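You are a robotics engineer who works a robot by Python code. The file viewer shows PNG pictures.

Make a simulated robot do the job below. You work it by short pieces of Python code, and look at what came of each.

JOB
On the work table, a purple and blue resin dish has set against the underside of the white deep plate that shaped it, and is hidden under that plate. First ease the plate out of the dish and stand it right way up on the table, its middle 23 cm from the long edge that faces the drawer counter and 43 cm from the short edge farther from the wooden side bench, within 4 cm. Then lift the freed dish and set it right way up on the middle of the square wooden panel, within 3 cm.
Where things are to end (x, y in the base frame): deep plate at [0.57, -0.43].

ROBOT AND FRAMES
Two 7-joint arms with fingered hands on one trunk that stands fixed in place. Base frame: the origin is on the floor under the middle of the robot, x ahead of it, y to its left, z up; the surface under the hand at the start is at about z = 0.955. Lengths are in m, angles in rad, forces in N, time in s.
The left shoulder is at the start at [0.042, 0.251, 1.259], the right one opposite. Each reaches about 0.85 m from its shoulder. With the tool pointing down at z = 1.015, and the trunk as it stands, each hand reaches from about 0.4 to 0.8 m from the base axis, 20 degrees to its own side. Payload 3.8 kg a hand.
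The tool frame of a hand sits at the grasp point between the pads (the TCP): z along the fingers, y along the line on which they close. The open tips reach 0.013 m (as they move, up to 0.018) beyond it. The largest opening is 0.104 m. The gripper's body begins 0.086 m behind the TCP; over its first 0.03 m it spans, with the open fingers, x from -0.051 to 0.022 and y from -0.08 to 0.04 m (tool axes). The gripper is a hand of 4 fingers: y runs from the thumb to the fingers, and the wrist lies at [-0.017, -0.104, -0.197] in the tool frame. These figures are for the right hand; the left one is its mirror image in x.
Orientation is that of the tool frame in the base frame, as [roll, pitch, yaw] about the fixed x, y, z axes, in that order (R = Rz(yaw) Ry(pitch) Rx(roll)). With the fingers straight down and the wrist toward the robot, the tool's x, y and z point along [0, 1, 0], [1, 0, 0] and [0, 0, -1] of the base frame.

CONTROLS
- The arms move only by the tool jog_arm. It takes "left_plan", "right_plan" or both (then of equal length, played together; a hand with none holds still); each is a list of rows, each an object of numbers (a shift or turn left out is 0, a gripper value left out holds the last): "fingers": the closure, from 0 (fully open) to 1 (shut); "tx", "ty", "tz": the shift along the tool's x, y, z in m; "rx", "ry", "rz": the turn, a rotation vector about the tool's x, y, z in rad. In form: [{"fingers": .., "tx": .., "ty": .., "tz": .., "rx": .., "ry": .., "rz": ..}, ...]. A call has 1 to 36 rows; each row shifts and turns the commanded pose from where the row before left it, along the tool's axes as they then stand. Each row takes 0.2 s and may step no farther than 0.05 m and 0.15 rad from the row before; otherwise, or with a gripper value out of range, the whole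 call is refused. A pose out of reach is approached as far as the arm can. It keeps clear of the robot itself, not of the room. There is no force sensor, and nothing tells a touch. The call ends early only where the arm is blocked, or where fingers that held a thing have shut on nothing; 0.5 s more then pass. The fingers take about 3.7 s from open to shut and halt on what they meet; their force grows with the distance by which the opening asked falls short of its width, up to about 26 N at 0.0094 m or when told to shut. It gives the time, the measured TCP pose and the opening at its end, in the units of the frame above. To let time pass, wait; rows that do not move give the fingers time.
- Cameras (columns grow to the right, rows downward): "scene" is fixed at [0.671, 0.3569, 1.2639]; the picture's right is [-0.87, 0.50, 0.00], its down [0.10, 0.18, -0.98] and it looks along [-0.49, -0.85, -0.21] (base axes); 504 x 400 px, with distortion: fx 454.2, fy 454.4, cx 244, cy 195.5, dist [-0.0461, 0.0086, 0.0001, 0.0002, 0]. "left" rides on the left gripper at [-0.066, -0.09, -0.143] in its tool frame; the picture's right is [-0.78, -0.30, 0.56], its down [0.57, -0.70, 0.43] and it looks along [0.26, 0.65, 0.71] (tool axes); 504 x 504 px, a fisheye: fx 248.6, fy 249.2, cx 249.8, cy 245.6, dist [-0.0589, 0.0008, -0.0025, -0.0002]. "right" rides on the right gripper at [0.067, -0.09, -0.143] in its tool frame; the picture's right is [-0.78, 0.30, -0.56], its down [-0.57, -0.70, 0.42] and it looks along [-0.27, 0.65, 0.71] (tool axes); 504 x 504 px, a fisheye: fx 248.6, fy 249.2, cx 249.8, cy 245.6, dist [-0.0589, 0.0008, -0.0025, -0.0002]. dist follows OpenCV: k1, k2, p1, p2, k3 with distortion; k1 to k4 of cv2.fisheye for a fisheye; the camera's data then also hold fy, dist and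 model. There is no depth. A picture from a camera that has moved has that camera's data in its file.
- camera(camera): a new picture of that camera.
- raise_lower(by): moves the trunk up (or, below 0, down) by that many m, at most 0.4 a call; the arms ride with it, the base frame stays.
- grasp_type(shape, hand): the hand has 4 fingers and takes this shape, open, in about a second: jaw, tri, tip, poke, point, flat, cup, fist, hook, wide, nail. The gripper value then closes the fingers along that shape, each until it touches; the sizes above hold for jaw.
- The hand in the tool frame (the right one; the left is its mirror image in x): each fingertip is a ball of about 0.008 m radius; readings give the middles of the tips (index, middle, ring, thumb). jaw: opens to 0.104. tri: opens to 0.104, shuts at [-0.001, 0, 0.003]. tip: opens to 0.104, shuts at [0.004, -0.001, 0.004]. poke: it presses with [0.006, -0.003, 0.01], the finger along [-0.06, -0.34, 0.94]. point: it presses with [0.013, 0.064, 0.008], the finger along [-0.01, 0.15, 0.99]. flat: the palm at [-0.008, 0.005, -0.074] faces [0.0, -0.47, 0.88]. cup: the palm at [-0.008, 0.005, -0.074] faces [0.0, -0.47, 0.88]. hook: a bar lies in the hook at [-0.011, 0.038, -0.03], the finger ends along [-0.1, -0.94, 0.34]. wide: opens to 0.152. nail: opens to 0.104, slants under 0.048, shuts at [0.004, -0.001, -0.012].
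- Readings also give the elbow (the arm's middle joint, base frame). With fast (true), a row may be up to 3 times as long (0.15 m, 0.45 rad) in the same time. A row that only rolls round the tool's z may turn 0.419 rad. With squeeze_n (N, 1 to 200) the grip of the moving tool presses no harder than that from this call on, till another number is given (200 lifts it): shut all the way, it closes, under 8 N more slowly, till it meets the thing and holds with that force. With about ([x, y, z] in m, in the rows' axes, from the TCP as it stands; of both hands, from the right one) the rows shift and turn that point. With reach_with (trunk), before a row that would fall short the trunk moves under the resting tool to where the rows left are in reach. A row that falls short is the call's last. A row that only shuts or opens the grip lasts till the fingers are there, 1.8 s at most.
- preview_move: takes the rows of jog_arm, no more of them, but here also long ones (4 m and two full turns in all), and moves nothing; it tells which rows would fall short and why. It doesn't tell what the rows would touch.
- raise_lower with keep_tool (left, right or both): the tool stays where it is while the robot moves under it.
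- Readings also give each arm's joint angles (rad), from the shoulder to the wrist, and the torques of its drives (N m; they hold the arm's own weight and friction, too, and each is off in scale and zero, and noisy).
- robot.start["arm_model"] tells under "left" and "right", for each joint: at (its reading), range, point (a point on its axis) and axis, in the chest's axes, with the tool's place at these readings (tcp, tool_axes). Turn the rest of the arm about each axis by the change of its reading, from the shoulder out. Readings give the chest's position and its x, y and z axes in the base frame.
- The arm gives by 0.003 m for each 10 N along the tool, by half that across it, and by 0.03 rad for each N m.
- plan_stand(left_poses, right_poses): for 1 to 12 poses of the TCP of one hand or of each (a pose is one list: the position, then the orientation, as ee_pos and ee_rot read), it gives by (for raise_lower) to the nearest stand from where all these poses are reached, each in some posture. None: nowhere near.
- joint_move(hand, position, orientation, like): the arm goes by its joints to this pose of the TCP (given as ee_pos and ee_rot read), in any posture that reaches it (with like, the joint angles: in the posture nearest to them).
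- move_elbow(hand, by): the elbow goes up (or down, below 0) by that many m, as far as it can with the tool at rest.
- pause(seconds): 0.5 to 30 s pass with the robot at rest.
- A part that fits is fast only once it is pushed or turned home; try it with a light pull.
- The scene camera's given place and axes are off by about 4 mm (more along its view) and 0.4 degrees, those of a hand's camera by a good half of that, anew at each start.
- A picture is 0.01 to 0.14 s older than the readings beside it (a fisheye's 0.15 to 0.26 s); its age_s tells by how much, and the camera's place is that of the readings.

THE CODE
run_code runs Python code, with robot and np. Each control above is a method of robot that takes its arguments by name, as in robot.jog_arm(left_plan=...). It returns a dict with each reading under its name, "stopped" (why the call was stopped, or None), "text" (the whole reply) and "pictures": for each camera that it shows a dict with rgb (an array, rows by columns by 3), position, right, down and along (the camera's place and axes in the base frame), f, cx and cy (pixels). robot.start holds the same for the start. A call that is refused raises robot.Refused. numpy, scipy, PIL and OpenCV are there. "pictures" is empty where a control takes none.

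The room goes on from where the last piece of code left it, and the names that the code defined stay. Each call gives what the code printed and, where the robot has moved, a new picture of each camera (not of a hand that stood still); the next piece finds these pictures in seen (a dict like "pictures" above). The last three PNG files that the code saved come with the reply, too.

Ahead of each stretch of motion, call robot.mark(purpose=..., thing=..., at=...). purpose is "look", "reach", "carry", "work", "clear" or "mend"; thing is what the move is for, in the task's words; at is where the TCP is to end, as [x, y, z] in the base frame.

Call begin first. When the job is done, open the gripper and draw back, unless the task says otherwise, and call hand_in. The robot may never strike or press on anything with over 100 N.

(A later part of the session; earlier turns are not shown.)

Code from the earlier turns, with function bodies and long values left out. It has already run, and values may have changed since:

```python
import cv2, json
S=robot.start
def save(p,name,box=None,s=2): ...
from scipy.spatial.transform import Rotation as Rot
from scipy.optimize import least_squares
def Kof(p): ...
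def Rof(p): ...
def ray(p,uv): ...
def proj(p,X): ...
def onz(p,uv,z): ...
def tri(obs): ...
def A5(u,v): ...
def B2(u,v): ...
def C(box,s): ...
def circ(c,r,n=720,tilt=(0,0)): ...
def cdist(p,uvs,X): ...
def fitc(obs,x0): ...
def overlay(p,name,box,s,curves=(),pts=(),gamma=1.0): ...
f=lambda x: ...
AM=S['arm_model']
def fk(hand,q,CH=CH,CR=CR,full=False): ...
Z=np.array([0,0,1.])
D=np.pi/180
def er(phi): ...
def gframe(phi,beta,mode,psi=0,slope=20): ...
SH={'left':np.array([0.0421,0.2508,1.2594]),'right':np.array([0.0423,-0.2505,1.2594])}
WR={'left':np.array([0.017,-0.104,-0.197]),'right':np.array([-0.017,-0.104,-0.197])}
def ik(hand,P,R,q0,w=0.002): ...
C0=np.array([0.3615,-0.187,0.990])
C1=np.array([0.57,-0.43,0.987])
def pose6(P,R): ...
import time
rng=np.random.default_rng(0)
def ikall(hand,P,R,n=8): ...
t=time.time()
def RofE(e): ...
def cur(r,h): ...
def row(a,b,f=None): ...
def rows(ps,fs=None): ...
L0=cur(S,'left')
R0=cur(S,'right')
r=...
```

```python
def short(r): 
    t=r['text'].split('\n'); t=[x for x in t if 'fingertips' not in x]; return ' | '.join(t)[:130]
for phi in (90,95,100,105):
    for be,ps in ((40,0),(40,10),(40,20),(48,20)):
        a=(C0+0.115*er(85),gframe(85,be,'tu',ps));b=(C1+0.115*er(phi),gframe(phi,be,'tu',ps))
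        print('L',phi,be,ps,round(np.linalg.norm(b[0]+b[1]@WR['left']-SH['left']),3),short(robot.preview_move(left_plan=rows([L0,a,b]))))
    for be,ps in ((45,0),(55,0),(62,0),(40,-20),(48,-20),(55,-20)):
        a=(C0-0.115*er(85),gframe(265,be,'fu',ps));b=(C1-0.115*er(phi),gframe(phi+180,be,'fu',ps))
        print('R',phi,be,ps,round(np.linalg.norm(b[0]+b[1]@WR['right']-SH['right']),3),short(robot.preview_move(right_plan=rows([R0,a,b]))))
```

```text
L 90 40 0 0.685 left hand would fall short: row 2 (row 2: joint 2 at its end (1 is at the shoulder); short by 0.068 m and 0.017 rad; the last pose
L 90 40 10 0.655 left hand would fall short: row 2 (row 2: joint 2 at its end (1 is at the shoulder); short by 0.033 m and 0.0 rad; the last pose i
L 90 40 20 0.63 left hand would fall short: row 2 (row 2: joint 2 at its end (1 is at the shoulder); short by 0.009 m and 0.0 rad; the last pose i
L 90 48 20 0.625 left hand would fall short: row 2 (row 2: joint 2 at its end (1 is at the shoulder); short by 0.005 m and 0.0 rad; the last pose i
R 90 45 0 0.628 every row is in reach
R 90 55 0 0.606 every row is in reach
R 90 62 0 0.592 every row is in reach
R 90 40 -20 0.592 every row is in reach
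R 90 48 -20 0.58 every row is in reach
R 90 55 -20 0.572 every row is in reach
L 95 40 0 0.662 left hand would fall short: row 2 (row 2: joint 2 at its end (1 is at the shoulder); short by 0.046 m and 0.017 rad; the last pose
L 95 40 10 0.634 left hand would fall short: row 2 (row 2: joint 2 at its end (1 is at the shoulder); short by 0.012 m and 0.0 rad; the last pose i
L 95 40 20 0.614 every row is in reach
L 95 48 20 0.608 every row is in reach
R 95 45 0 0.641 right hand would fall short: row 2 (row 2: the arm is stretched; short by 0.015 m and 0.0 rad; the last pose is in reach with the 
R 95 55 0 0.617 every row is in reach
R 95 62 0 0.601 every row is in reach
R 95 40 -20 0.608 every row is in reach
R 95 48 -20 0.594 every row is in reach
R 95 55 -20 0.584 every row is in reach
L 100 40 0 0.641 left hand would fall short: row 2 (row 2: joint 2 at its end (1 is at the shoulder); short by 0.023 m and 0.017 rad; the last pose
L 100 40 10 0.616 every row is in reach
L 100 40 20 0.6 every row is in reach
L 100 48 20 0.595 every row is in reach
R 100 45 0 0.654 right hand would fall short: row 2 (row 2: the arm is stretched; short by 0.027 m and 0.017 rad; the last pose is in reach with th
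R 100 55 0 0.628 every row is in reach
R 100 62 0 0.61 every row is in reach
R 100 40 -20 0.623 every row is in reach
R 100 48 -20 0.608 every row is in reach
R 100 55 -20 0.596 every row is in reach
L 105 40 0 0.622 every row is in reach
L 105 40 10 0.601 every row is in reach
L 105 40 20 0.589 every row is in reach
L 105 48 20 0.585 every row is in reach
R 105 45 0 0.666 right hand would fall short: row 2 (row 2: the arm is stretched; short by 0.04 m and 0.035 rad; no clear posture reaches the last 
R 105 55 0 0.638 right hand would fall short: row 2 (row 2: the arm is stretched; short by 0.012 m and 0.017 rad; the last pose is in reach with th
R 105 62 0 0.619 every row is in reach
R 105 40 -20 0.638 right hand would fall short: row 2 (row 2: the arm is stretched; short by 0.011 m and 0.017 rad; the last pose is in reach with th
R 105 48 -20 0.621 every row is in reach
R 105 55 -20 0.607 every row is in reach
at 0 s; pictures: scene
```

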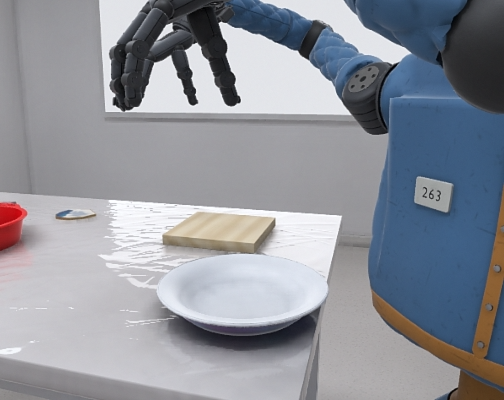

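```python
def slerp(Ra,Rb,s): return Ra@Rot.from_rotvec(s*Rot.from_matrix(Ra.T@Rb).as_rotvec()).as_matrix()
def ease(n,acc=0.3):
    t=(np.arange(n)+.5)/n; v=np.minimum(1,np.minimum(t,1-t)/acc); return np.cumsum(v)/v.sum()
def bez(cp,s):
    cp=[np.array(c,float) for c in cp]
    while len(cp)>1: cp=[(1-s)*a+s*b for a,b in zip(cp,cp[1:])]
    return cp[0]
def path(a,b,n,via=(),acc=0.3):
    return [a]+[(bez([a[0],*via,b[0]],s),slerp(a[1],b[1],s)) for s in ease(n,acc)]
def mx(rs): return max(np.linalg.norm([r['tx'],r['ty'],r['tz']]) for r in rs),max(np.linalg.norm([r['rx'],r['ry'],r['rz']]) for r in rs)
PH0=85;PH1=100
def RL(phi): return gframe(phi,49,'tu',20)
def RR_(phi): return gframe(phi+180,49,'fu',-20)
c0=np.array([0.3615,-0.187,0]); c1=np.array([0.563,-0.423,0])
Lp=(c0+0.155*er(PH0)+1.005*Z,RL(PH0)); Rp=(c0-0.155*er(PH0)+1.005*Z,RR_(PH0))
n=21
pl=path(L0,Lp,n,via=[Lp[0]+0.04*er(PH0)+0.07*Z],acc=0.25); pr=path(R0,Rp,n,via=[Rp[0]-0.04*er(PH0)+0.07*Z],acc=0.25)
fs=np.minimum(0.66,np.linspace(0,0.8,n))
lr,rr=rows(pl,fs),rows(pr,fs);print(mx(lr),mx(rr))
ex_l=[(c0+0.113*er(PH0)+0.99*Z,RL(PH0)),(c0+0.113*er(PH0)+1.05*Z,RL(PH0)),(c1+0.113*er(PH1)+1.04*Z,RL(PH1)),(c1+0.113*er(PH1)+0.984*Z,RL(PH1)),(c1+0.135*er(PH1)+0.995*Z,RL(PH1)),(c1+0.14*er(PH1)+1.05*Z,RL(PH1))]
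ex_r=[(c0-0.113*er(PH0)+0.99*Z,RR_(PH0)),(c0-0.113*er(PH0)+1.05*Z,RR_(PH0)),(c1-0.113*er(PH1)+1.04*Z,RR_(PH1)),(c1-0.113*er(PH1)+0.984*Z,RR_(PH1)),(c1-0.135*er(PH1)+0.995*Z,RR_(PH1)),(c1-0.14*er(PH1)+1.05*Z,RR_(PH1))]
print(robot.preview_move(left_plan=rows(pl+ex_l),right_plan=rows(pr+ex_r))['text'])
for h,pp in (('left',pl+ex_l),('right',pr+ex_r)):
    q=np.array(AM[h]['at'])
    for i,(P,R) in enumerate(pp):
        q,e=ik(h,P,R,q)
        if i%4==0 or i>20: pts=fk(h,q,full=True)[2];print(h,i,round(e,4),q.round(2),'elb',pts[3].round(2),'wr',pts[5].round(2))
```

```text
(np.float64(0.026048584788469848), np.float64(0.097325231748384)) (np.float64(0.023755598565629307), np.float64(0.12911674047352248))
every row is in reach
left fingertips at the last pose, as now bent (base frame): [[0.545, -0.332, 1.087], [0.566, -0.322, 1.09], [0.585, -0.309, 1.095], [0.52, -0.244, 1.011]]
right fingertips at the last pose, as now bent (base frame): [[0.595, -0.604, 1.013], [0.573, -0.601, 1.008], [0.549, -0.599, 1.009], [0.588, -0.515, 1.092]]
left 0 0.0 [ 1.71 -0.17 -1.    1.37  0.82 -2.    1.2 ] elb [0.35 0.17 1.3 ] wr [ 0.39 -0.08  1.46]
left 4 0.0 [ 1.58 -0.04 -1.02  1.69  0.8  -1.97  1.23] elb [0.36 0.21 1.26] wr [ 0.36 -0.04  1.42]
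left 8 0.0 [ 1.31  0.27 -1.11  2.2   0.66 -1.69  1.15] elb [0.35 0.31 1.17] wr [0.3  0.05 1.31]
left 12 0.0 [ 1.06  0.59 -1.21  2.4   0.44 -1.15  0.93] elb [0.29 0.41 1.12] wr [0.29 0.12 1.21]
left 16 0.0 [ 0.96  0.78 -1.36  2.3   0.36 -0.49  0.67] elb [0.24 0.46 1.11] wr [0.31 0.16 1.12]
left 20 0.0 [ 1.05  0.78 -1.53  2.15  0.38 -0.14  0.54] elb [0.25 0.46 1.12] wr [0.33 0.17 1.08]
left 21 0.0 [ 1.05  0.78 -1.54  2.15  0.38 -0.12  0.54] elb [0.25 0.46 1.12] wr [0.33 0.17 1.08]
left 22 0.0 [ 0.97  0.64 -1.5   2.08  0.32 -0.2   0.53] elb [0.26 0.42 1.09] wr [0.33 0.13 1.07]
left 23 0.0 [ 1.11  0.66 -1.48  2.19  0.42 -0.3   0.58] elb [0.28 0.43 1.13] wr [0.33 0.13 1.13]
left 24 0.0001 [ 1.18 -0.24 -1.38  1.01  0.34 -0.25  0.6 ] elb [0.32 0.14 1.13] wr [ 0.45 -0.12  1.12]
left 25 0.0 [ 1.07 -0.29 -1.37  0.86  0.27 -0.13  0.56] elb [0.3  0.13 1.11] wr [ 0.45 -0.12  1.06]
left 26 0.0 [ 1.06 -0.19 -1.36  1.04  0.27 -0.21  0.56] elb [0.31 0.16 1.1 ] wr [ 0.45 -0.1   1.07]
left 27 0.0 [ 1.16 -0.14 -1.36  1.18  0.35 -0.32  0.58] elb [0.33 0.18 1.12] wr [ 0.44 -0.1   1.13]
right 0 0.0 [ 0.77  2.08 -0.42  1.98  1.96 -1.09  0.19] elb [-0.03 -0.54  1.39] wr [ 0.26 -0.51  1.45]
right 4 0.0 [ 0.72  2.14 -0.47  2.11  1.88 -0.99  0.49] elb [-0.04 -0.53  1.4 ] wr [ 0.26 -0.49  1.42]
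right 8 0.0 [ 0.52  2.18 -0.47  2.32  1.66 -0.89  1.27] elb [-0.01 -0.52  1.43] wr [ 0.27 -0.44  1.35]
right 12 0.0 [ 0.28  2.07 -0.38  2.41  1.49 -0.96  2.01] elb [ 0.04 -0.54  1.41] wr [ 0.27 -0.4   1.29]
right 16 0.0 [ 0.04  1.89 -0.23  2.42  1.42 -1.07  2.59] elb [ 0.07 -0.56  1.36] wr [ 0.28 -0.38  1.24]
right 20 0.0 [-0.1   1.79 -0.11  2.41  1.41 -1.11  2.87] elb [ 0.08 -0.57  1.32] wr [ 0.29 -0.37  1.22]
right 21 0.0 [-0.11  1.78 -0.11  2.41  1.41 -1.11  2.88] elb [ 0.08 -0.57  1.32] wr [ 0.29 -0.37  1.22]
right 22 0.0048 [-1.15  1.71  0.96  2.44  1.31 -1.26  3.  ] elb [ 0.11 -0.57  1.27] wr [ 0.29 -0.34  1.2 ]
right 23 0.0 [-1.02  1.7   1.07  2.47  1.49 -1.41  3.  ] elb [ 0.11 -0.57  1.28] wr [ 0.29 -0.33  1.26]
right 24 0.0003 [-1.15  2.26  0.67  0.83  2.28 -1.19  1.44] elb [ 0.26 -0.49  1.32] wr [ 0.53 -0.58  1.25]
right 25 0.0042 [-1.15  2.43  0.14  0.84  2.86 -0.97  1.23] elb [ 0.28 -0.46  1.32] wr [ 0.53 -0.58  1.2 ]
right 26 0.0115 [-1.15  2.42  0.14  0.78  2.86 -1.01  1.2 ] elb [ 0.28 -0.46  1.32] wr [ 0.53 -0.6   1.21]
right 27 0.0011 [-1.15  2.43  0.17  0.6   2.86 -1.21  1.18] elb [ 0.29 -0.46  1.32] wr [ 0.54 -0.61  1.26]
at 0 s; pictures: scene
```

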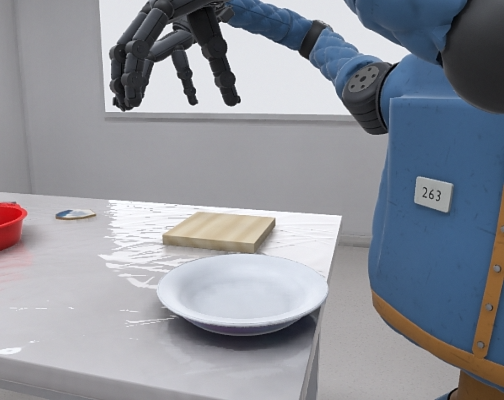

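```python
PH0=95
Lp=(c0+0.155*er(PH0)+1.005*Z,RL(PH0)); Rp=(c0-0.155*er(PH0)+1.005*Z,RR_(PH0))
n=19
pl=path(L0,Lp,n,via=[Lp[0]+0.04*er(PH0)+0.07*Z+[0.03,0,0]],acc=0.25); pr=path(R0,Rp,n,via=[Rp[0]-0.04*er(PH0)+0.07*Z],acc=0.25)
fs=np.minimum(0.66,np.linspace(0.05,0.85,n))
lr,rr=rows(pl,fs),rows(pr,fs);print(mx(lr),mx(rr))
ex_l=[(c0+0.113*er(PH0)+0.99*Z,RL(PH0)),(c0+0.113*er(PH0)+1.05*Z,RL(PH0))]+ex_l[2:]
ex_r=[(c0-0.113*er(PH0)+0.99*Z,RR_(PH0)),(c0-0.113*er(PH0)+1.05*Z,RR_(PH0))]+ex_r[2:]
print(robot.preview_move(left_plan=rows(pl+ex_l),right_plan=rows(pr+ex_r))['text'])
for h,pp in (('left',pl+ex_l),('right',pr+ex_r)):
    q=np.array(AM[h]['at'])
    for i,(P,R) in enumerate(pp):
        q,e=ik(h,P,R,q,w=0.01)
        if i%4==0 or i>18: pts=fk(h,q,full=True)[2];print(h,i,round(e,4),q.round(2),'elb',pts[3].round(2),'wr',pts[5].round(2))
```

```text
(np.float64(0.028524231353421796), np.float64(0.09730247640690193)) (np.float64(0.02555688907024959), np.float64(0.1316755715013916))
every row is in reach
left fingertips at the last pose, as now bent (base frame): [[0.545, -0.332, 1.086], [0.566, -0.322, 1.089], [0.585, -0.308, 1.095], [0.52, -0.244, 1.01]]
right fingertips at the last pose, as now bent (base frame): [[0.596, -0.605, 1.013], [0.573, -0.601, 1.008], [0.549, -0.599, 1.009], [0.588, -0.515, 1.092]]
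left 0 0.0 [ 1.71 -0.17 -1.    1.37  0.82 -2.    1.2 ] elb [0.35 0.17 1.3 ] wr [ 0.39 -0.08  1.46]
left 4 0.0001 [ 1.56 -0.02 -1.04  1.75  0.79 -1.97  1.25] elb [0.36 0.22 1.25] wr [ 0.35 -0.04  1.41]
left 8 0.0001 [ 1.29  0.31 -1.17  2.29  0.57 -1.69  1.2 ] elb [0.34 0.32 1.17] wr [0.28 0.06 1.29]
left 12 0.0002 [ 1.05  0.62 -1.35  2.47  0.22 -1.15  1.04] elb [0.28 0.41 1.11] wr [0.26 0.12 1.18]
left 16 0.0001 [ 0.89  0.77 -1.44  2.37 -0.06 -0.57  0.92] elb [0.23 0.46 1.09] wr [0.26 0.16 1.1 ]
left 19 0.0 [ 0.86  0.78 -1.45  2.32 -0.11 -0.43  0.9 ] elb [0.22 0.46 1.09] wr [0.27 0.16 1.08]
left 20 0.0001 [ 0.84  0.63 -1.47  2.22 -0.14 -0.48  0.88] elb [0.24 0.42 1.06] wr [0.27 0.12 1.07]
left 21 0.0002 [ 1.    0.63 -1.46  2.34  0.02 -0.6   0.89] elb [0.27 0.42 1.1 ] wr [0.27 0.12 1.13]
left 22 0.0017 [ 1.24 -0.23 -1.49  1.02  0.17 -0.24  0.9 ] elb [0.33 0.15 1.15] wr [ 0.45 -0.12  1.12]
left 23 0.0003 [ 1.11 -0.28 -1.44  0.86  0.06 -0.12  0.85] elb [0.31 0.13 1.11] wr [ 0.45 -0.12  1.06]
left 24 0.0002 [ 1.12 -0.18 -1.45  1.03  0.08 -0.19  0.85] elb [0.32 0.16 1.11] wr [ 0.45 -0.1   1.07]
left 25 0.0002 [ 1.25 -0.13 -1.48  1.18  0.2  -0.3   0.87] elb [0.34 0.18 1.14] wr [ 0.44 -0.1   1.13]
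right 0 0.0 [ 0.77  2.08 -0.42  1.98  1.96 -1.09  0.19] elb [-0.03 -0.54  1.39] wr [ 0.26 -0.51  1.45]
right 4 0.0001 [ 0.67  2.12 -0.44  2.1   1.86 -0.99  0.54] elb [-0.03 -0.53  1.4 ] wr [ 0.27 -0.48  1.41]
right 8 0.0002 [ 0.36  2.11 -0.35  2.26  1.64 -0.92  1.35] elb [ 0.02 -0.53  1.42] wr [ 0.29 -0.43  1.34]
right 12 0.0002 [ 0.01  2.03 -0.16  2.3   1.53 -0.96  2.03] elb [ 0.08 -0.54  1.4 ] wr [ 0.31 -0.4   1.27]
right 16 0.0001 [-0.28  1.99  0.    2.29  1.54 -0.92  2.53] elb [ 0.11 -0.54  1.37] wr [ 0.32 -0.39  1.23]
right 19 0.0 [-0.34  1.99  0.03  2.28  1.56 -0.9   2.64] elb [ 0.12 -0.55  1.37] wr [ 0.32 -0.38  1.22]
right 20 0.0005 [-0.55  2.1   0.19  2.34  1.46 -0.81  2.87] elb [ 0.16 -0.53  1.38] wr [ 0.32 -0.34  1.2 ]
right 21 0.0003 [-0.33  2.07  0.19  2.37  1.67 -0.96  2.75] elb [ 0.13 -0.53  1.4 ] wr [ 0.32 -0.34  1.26]
right 22 0.0038 [-1.14  2.24  0.68  0.87  2.24 -1.18  1.48] elb [ 0.25 -0.49  1.32] wr [ 0.53 -0.58  1.25]
right 23 0.006 [-1.15  2.38  0.26  0.86  2.7  -0.98  1.3 ] elb [ 0.28 -0.47  1.32] wr [ 0.53 -0.58  1.2 ]
right 24 0.0115 [-1.15  2.42  0.14  0.78  2.86 -1.01  1.2 ] elb [ 0.28 -0.46  1.32] wr [ 0.53 -0.6   1.21]
right 25 0.0011 [-1.15  2.43  0.17  0.6   2.86 -1.21  1.18] elb [ 0.29 -0.46  1.32] wr [ 0.54 -0.61  1.26]
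at 0 s; pictures: scene
```

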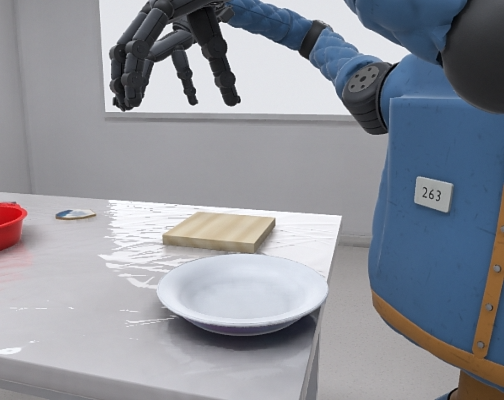

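```python
for d in (0,0.02,0.035,0.05,0.07):
    b=(c1-0.113*er(PH1)+0.984*Z+d*er(-34),RR_(PH1))
    print(d,round(np.linalg.norm(b[0]+b[1]@WR['right']-SH['right']),3),robot.preview_move(right_plan=rows(pr+ex_r[:3]+[b]))['text'].split('\n')[0][:300])
```

```text
0 0.595 every row is in reach
0.02 0.615 every row is in reach
0.035 0.63 right hand would fall short: row 23 (row 23: the arm is stretched; short by 0.007 m and 0.0 rad; the last pose is in reach with the trunk moved by -0.05 m; with reach_with the robot looks for a place from which the rows are in reach)
0.05 0.645 right hand would fall short: row 23 (row 23: the arm is stretched; short by 0.027 m and 0.0 rad; the last pose is in reach with the trunk moved by -0.1 m; with reach_with the robot looks for a place from which the rows are in reach)
0.07 0.665 right hand would fall short: row 23 (row 23: joint 1, 5 at its end (1 is at the shoulder); short by 0.068 m and 0.0 rad; no clear posture reaches the last pose from here; it does with the tool turned by [-0.017, -0.384, -0.349] rad about the base axes; with reach_with the robot looks for a place fro
at 0 s; pictures: scene
```

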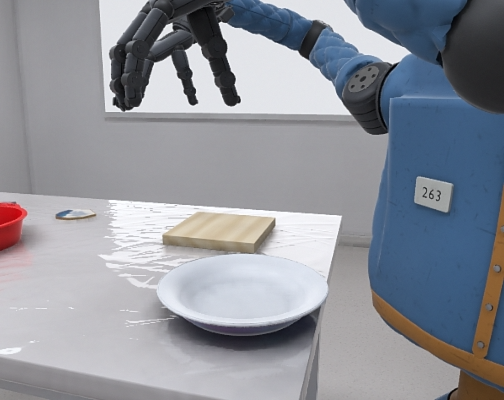

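```python
Rm=(c0-0.19*er(PH0)+1.09*Z,RR_(PH0))
for seed in ([0.9,1.2,-1.3,2.3,1.0,-1.3,2.6],[0.5,1.3,-0.7,2.3,1.0,-1.3,2.6],[1.4,1.2,-1.6,2.3,1.3,-1.3,2.6],[0.3,0.9,-0.8,2.3,0.8,-1.5,2.6]):
    q=np.array(seed);print()
    for i,(P,R) in enumerate([Rm,Rp]+ex_r):
        for k in range(2): q,e=ik('right',P,R,q,w=0.01)
        pts=fk('right',q,full=True)[2];print(i,round(e,4),q.round(2),'elb',pts[3].round(2),'wr',pts[5].round(2))
        if i==0:
            q0=np.array(AM['right']['at']);print('   path',[fk('right',q0+(q-q0)*s)[0].round(2) for s in (0.25,0.5,0.75)])
```

```text
0 0.0 [ 1.2   1.57 -1.    2.21  1.63 -1.55  2.45] elb [ 0.07 -0.57  1.26] wr [ 0.32 -0.42  1.3 ]
   path [array([ 0.36, -0.46,  1.2 ]), array([ 0.36, -0.43,  1.16]), array([ 0.37, -0.4 ,  1.12])]
1 0.0 [ 1.05  1.51 -1.13  2.28  1.4  -1.35  2.59] elb [ 0.09 -0.57  1.24] wr [ 0.32 -0.38  1.22]
2 0.0 [ 1.04  1.4  -1.16  2.35  1.31 -1.39  2.75] elb [ 0.12 -0.56  1.22] wr [ 0.32 -0.34  1.2 ]
3 0.0 [ 1.16  1.41 -1.06  2.37  1.48 -1.53  2.75] elb [ 0.12 -0.56  1.24] wr [ 0.32 -0.34  1.26]
4 0.0001 [ 1.41  0.96 -1.13  0.83  1.39 -1.57  1.54] elb [ 0.25 -0.5   1.23] wr [ 0.53 -0.58  1.25]
5 0.0 [ 1.31  0.94 -1.13  0.79  1.41 -1.45  1.52] elb [ 0.25 -0.5   1.21] wr [ 0.53 -0.58  1.2 ]
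6 0.0 [ 1.37  0.89 -1.14  0.61  1.39 -1.47  1.4 ] elb [ 0.26 -0.48  1.22] wr [ 0.54 -0.6   1.21]
7 0.0 [ 1.49  0.89 -1.14  0.58  1.36 -1.57  1.39] elb [ 0.27 -0.48  1.24] wr [ 0.54 -0.61  1.26]

0 0.0 [ 0.7   1.58 -0.5   2.21  1.63 -1.54  2.45] elb [ 0.07 -0.57  1.27] wr [ 0.32 -0.42  1.3 ]
   path [array([ 0.36, -0.46,  1.21]), array([ 0.37, -0.42,  1.16]), array([ 0.37, -0.4 ,  1.13])]
1 0.0 [ 0.57  1.47 -0.62  2.28  1.38 -1.41  2.58] elb [ 0.09 -0.57  1.23] wr [ 0.32 -0.38  1.22]
2 0.0 [ 0.6   1.33 -0.67  2.35  1.27 -1.51  2.72] elb [ 0.11 -0.56  1.19] wr [ 0.32 -0.34  1.2 ]
3 0.0 [ 0.74  1.32 -0.59  2.37  1.44 -1.65  2.73] elb [ 0.12 -0.56  1.2 ] wr [ 0.32 -0.34  1.26]
4 0.0001 [ 1.29  0.91 -0.81  0.83  1.18 -1.66  1.52] elb [ 0.25 -0.49  1.21] wr [ 0.53 -0.58  1.25]
5 0.0 [ 1.19  0.89 -0.81  0.79  1.19 -1.55  1.49] elb [ 0.25 -0.49  1.18] wr [ 0.53 -0.58  1.2 ]
6 0.0 [ 1.28  0.85 -0.83  0.61  1.16 -1.55  1.38] elb [ 0.27 -0.48  1.2 ] wr [ 0.54 -0.6   1.21]
7 0.0 [ 1.4   0.85 -0.84  0.58  1.13 -1.64  1.37] elb [ 0.27 -0.48  1.23] wr [ 0.54 -0.61  1.26]

0 0.0 [ 1.6   1.57 -1.4   2.21  1.63 -1.55  2.45] elb [ 0.07 -0.57  1.26] wr [ 0.32 -0.42  1.3 ]
   path [array([ 0.35, -0.47,  1.2 ]), array([ 0.36, -0.44,  1.15]), array([ 0.37, -0.4 ,  1.12])]
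1 0.0 [ 1.45  1.51 -1.54  2.29  1.41 -1.33  2.6 ] elb [ 0.09 -0.57  1.25] wr [ 0.32 -0.38  1.22]
2 0.0 [ 1.42  1.41 -1.56  2.35  1.33 -1.33  2.77] elb [ 0.12 -0.56  1.24] wr [ 0.32 -0.34  1.2 ]
3 0.0 [ 1.54  1.42 -1.46  2.37  1.5  -1.47  2.75] elb [ 0.12 -0.57  1.26] wr [ 0.32 -0.34  1.26]
4 0.0001 [ 1.55  0.99 -1.43  0.83  1.58 -1.48  1.55] elb [ 0.24 -0.5   1.25] wr [ 0.53 -0.58  1.25]
5 0.0 [ 1.44  0.97 -1.43  0.79  1.6  -1.37  1.53] elb [ 0.25 -0.5   1.22] wr [ 0.53 -0.58  1.2 ]
6 0.0 [ 1.47  0.91 -1.43  0.61  1.61 -1.4   1.4 ] elb [ 0.26 -0.49  1.23] wr [ 0.54 -0.6   1.21]
7 0.0 [ 1.59  0.9  -1.43  0.58  1.58 -1.51  1.4 ] elb [ 0.26 -0.49  1.25] wr [ 0.54 -0.61  1.26]

0 0.0 [ 0.65  1.58 -0.45  2.21  1.63 -1.54  2.45] elb [ 0.07 -0.57  1.27] wr [ 0.32 -0.42  1.3 ]
   path [array([ 0.36, -0.45,  1.21]), array([ 0.37, -0.42,  1.17]), array([ 0.38, -0.39,  1.13])]
1 0.0 [ 0.52  1.47 -0.57  2.28  1.38 -1.42  2.58] elb [ 0.09 -0.57  1.23] wr [ 0.32 -0.38  1.22]
2 0.0 [ 0.56  1.31 -0.62  2.35  1.27 -1.53  2.71] elb [ 0.11 -0.56  1.18] wr [ 0.32 -0.34  1.2 ]
3 0.0 [ 0.7   1.31 -0.54  2.37  1.43 -1.67  2.73] elb [ 0.12 -0.56  1.2 ] wr [ 0.32 -0.34  1.26]
4 0.0001 [ 1.28  0.91 -0.78  0.83  1.16 -1.67  1.51] elb [ 0.25 -0.49  1.21] wr [ 0.53 -0.58  1.25]
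5 0.0 [ 1.18  0.89 -0.78  0.79  1.17 -1.55  1.49] elb [ 0.25 -0.49  1.18] wr [ 0.53 -0.58  1.2 ]
6 0.0 [ 1.28  0.84 -0.8   0.61  1.14 -1.55  1.37] elb [ 0.27 -0.48  1.2 ] wr [ 0.54 -0.6   1.21]
7 0.0 [ 1.4   0.85 -0.81  0.58  1.11 -1.65  1.36] elb [ 0.27 -0.48  1.23] wr [ 0.54 -0.61  1.26]
at 0 s; pictures: none, as the robot has not moved
```

```python
Rm=(c0-0.175*er(PH0)+1.075*Z,RR_(PH0))
q=np.array([1.0,1.25,-1.0,2.25,1.35,-1.7,2.5])
q,e=ik('right',*Rm,q,w=0.01);print(q,e)
robot.mark(purpose='reach',thing='white deep plate',at=list(map(float,c0-0.113*er(PH0)+0.99*Z)))
p6=pose6(*Rm)
r=robot.joint_move(hand='right',position=p6[:3],orientation=p6[3:],like=list(map(float,q)))
print(r['text'])
if not r['stopped']:
    n=18
    pl=path(cur(r,'left'),Lp,n,via=[Lp[0]+0.04*er(PH0)+0.07*Z+[0.03,0,0]],acc=0.25); pr=path(cur(r,'right'),Rp,n,acc=0.25)
    fs=np.minimum(0.66,np.linspace(0.05,0.9,n))
    lr,rr=rows(pl,fs),rows(pr,fs);print(mx(lr),mx(rr))
    robot.mark(purpose='reach',thing='white deep plate',at=list(map(float,c0+0.113*er(PH0)+0.99*Z)))
    r=robot.jog_arm(left_plan=lr,right_plan=rr);print(r['text'])
    print(Lp[0],Rp[0])
```

```text
[ 1.0763  1.5487 -0.9117  2.2508  1.5871 -1.521   2.5082] 0.000288498491737986
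clock: 4.2
left_ee_pos: [0.489, -0.0986, 1.2629]
left_ee_rot: [-3.139, -0.001, 1.571]
left_gripper_width: 0.1035
left_shape: jaw
left_fingertips: [[-0.012, 0.0587, 0.0029], [0.0103, 0.0601, 0.0049], [0.0349, 0.0599, 0.0003], [0.0003, -0.0605, 0.0012]]
left_joint angles: [1.716, -0.169, -0.997, 1.388, 0.826, -2.018, 1.211]
left_joint torques: [20.02, 1.7, 7.04, 0.46, -0.59, 0.19, -0.03]
left_elbow: [0.3567, 0.173, 1.3029]
right_ee_pos: [0.3758, -0.362, 1.0735]
right_ee_rot: [-2.404, -0.114, -0.242]
right_gripper_width: 0.1038
right_shape: jaw
right_fingertips: [[0.0117, 0.0592, 0.0026], [-0.0113, 0.0597, 0.0039], [-0.0347, 0.0602, -0.001], [-0.0007, -0.0601, 0.0006]]
right_joint angles: [1.019, 1.555, -0.846, 2.262, 1.597, -1.522, 2.513]
right_joint torques: [5.89, 6.01, 7.21, -1.04, -0.15, 0.35, 0.11]
right_elbow: [0.0742, -0.5726, 1.2581]
trunk travel left (down, up): [-0.41, 0.346]
chest position: [0.0257, -0.0022, 1.2596]
chest axes: [[0.9982, 0.0001, -0.0601], [0.0, 1.0, 0.0018], [0.0601, -0.0018, 0.9982]]
(np.float64(0.031234853969391484), np.float64(0.10238168246610614)) (np.float64(0.005276945249097048), np.float64(0.0003039786576185082))
clock: 9.0
left_ee_pos: [0.3461, -0.0327, 1.0042]
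left_ee_rot: [2.406, -0.117, 0.425]
left_gripper_width: 0.0338
left_shape: jaw
left_fingertips: [[-0.0093, 0.0248, 0.0038], [0.0112, 0.0242, 0.0039], [0.0322, 0.0265, -0.0002], [0.0002, -0.0252, 0.0031]]
left_joint angles: [1.08, 0.787, -1.7, 2.337, -0.403, -0.487, 1.279]
left_joint torques: [14.27, 1.96, 6.72, 3.93, -0.24, 0.0, -0.04]
left_elbow: [0.2509, 0.4579, 1.1265]
right_ee_pos: [0.3772, -0.3411, 1.0059]
right_ee_rot: [-2.404, -0.119, -0.243]
right_gripper_width: 0.036
right_shape: jaw
right_fingertips: [[0.0093, 0.0245, 0.0043], [-0.011, 0.0251, 0.0034], [-0.0317, 0.0258, 0.0005], [0.0, -0.0271, 0.0028]]
right_joint angles: [0.888, 1.497, -0.955, 2.29, 1.396, -1.37, 2.595]
right_joint torques: [6.69, 6.74, 6.96, -0.32, -0.21, 0.27, 0.15]
right_elbow: [0.087, -0.571, 1.2397]
left joints allow a turn about the tool's z of: [3.665, -0.175]
right joints allow a turn about the tool's z of: [0.698, -6.283]
trunk travel left (down, up): [-0.41, 0.346]
chest position: [0.0256, -0.0007, 1.2596]
chest axes: [[0.9982, 0.0, -0.0592], [0.0, 1.0, 0.0007], [0.0592, -0.0007, 0.9982]]
[ 0.348  -0.0326  1.005 ] [ 0.375  -0.3414  1.005 ]
at 9 s; pictures: scene, right, left
```

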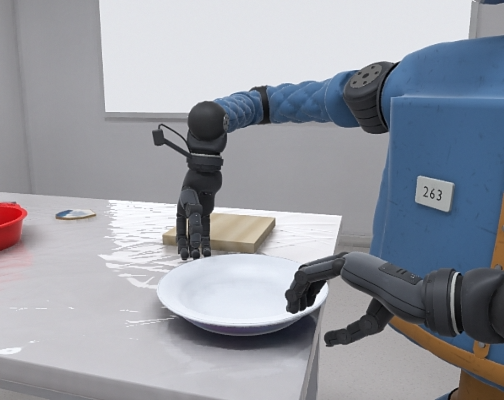

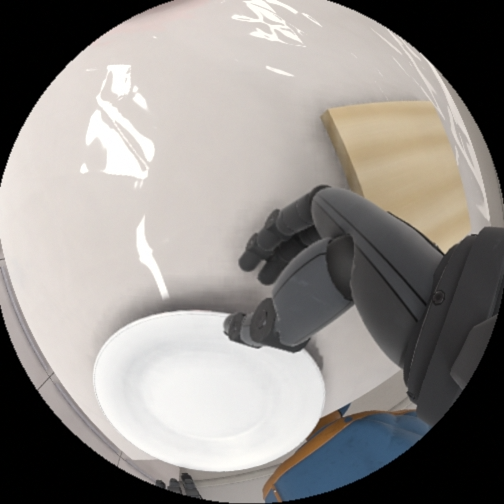

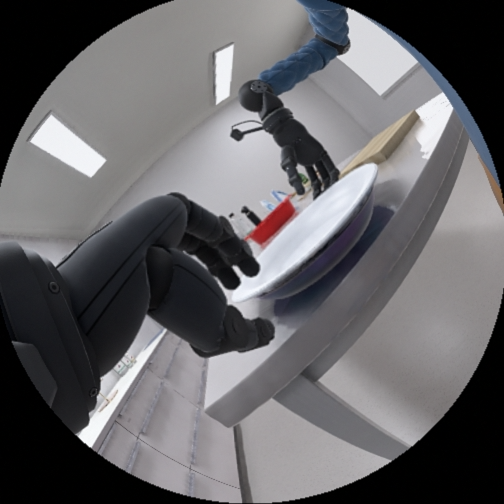

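```python
P1=dict(seen); r1=r
def virt(p,target,fov,size=(1200,700),gamma=1.0,up=Z):
    a=np.array(target)-p['position'];a/=np.linalg.norm(a);rt=np.cross(a,up);rt/=np.linalg.norm(rt);dn=np.cross(a,rt)
    f=size[0]/2/np.tan(fov*D/2)
    v=dict(position=p['position'],right=rt,down=dn,along=a,f=f,fy=f,cx=size[0]/2,cy=size[1]/2,dist=np.zeros(5),model='radial')
    U,V=np.meshgrid(np.arange(size[0]),np.arange(size[1]))
    X=p['position']+a+((U.ravel()-v['cx'])/f)[:,None]*rt+((V.ravel()-v['cy'])/f)[:,None]*dn
    m=proj(p,X).astype(np.float32).reshape(size[1],size[0],2)
    im=cv2.remap(p['rgb'],m[...,0],m[...,1],cv2.INTER_CUBIC)
    v['rgb']=(255*(im/255.)**gamma).astype(np.uint8); return v
def tips(r,h):
    P,R=cur(r,h); return P+np.array(r[h+'_fingertips'])@R.T
print(P1['left']['position'],P1['right']['position'])
vl=virt(P1['left'],[0.3615,-0.187,0.98],60,gamma=0.6)
overlay(vl,'a.png',(0,0,1200,700),1,[],list(tips(r,'left'))+list(tips(r,'right')))
overlay(vl,'b.png',(0,0,1200,700),1,[circ([0.3615,-0.187,0.995],0.126),circ([0.3615,-0.187,0.98],0.105),circ([0.3615,-0.187,0.957],0.08)])
vr=virt(P1['right'],[0.3615,-0.23,0.98],90,size=(1000,1000),gamma=1.3,up=er(0))
overlay(vr,'c.png',(0,0,1000,1000),1,[circ([0.3615,-0.187,0.995],0.126)],list(tips(r,'right')))
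```

```text
[0.2136 0.0878 1.0421] [ 0.414  -0.3797  1.1789]
at 9 s; pictures: a.png, b.png, c.png
```

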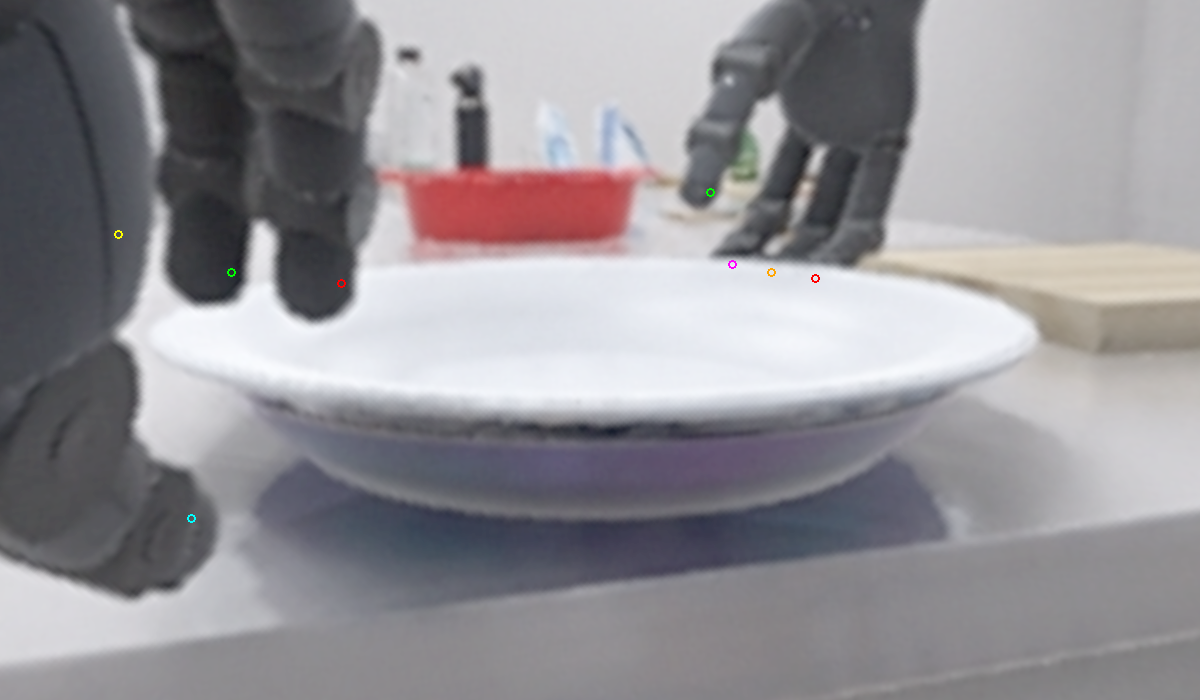

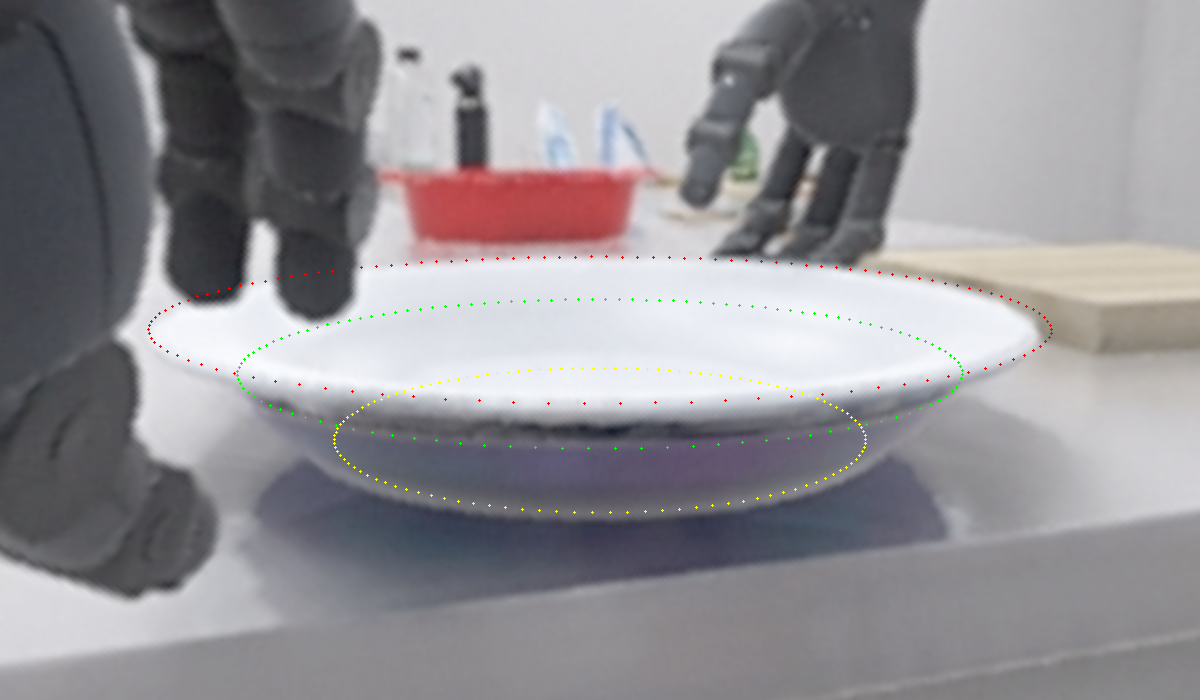

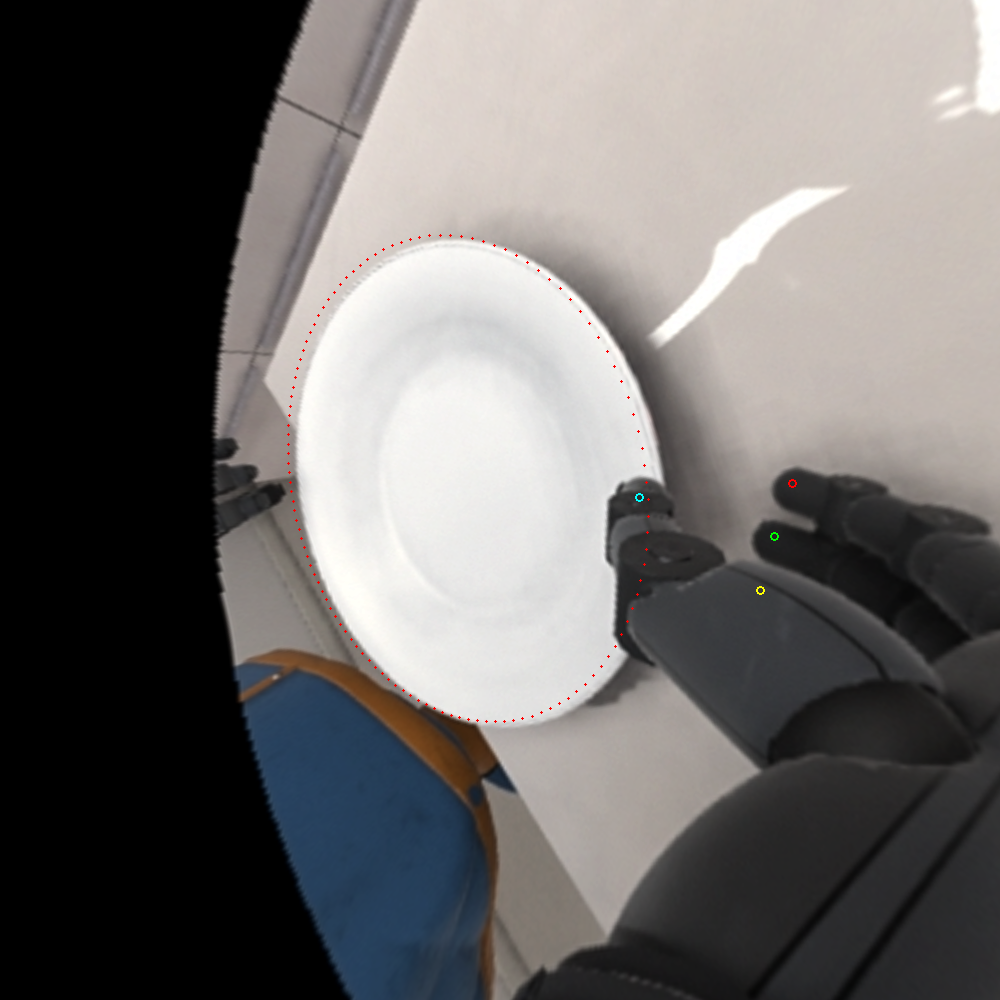

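```python
overlay(P1['scene'],'a.png',(150,200,390,360),5,[],list(tips(r,'left'))+list(tips(r,'right')),gamma=0.7)
overlay(P1['right'],'b.png',(80,200,340,490),4,[],list(tips(r,'right')),gamma=1.0)
overlay(P1['left'],'c.png',(190,80,470,430),3.5,[],list(tips(r,'left'))+list(tips(r,'right')),gamma=0.7)
```

```text
at 9 s; pictures: a.png, b.png, c.png
```

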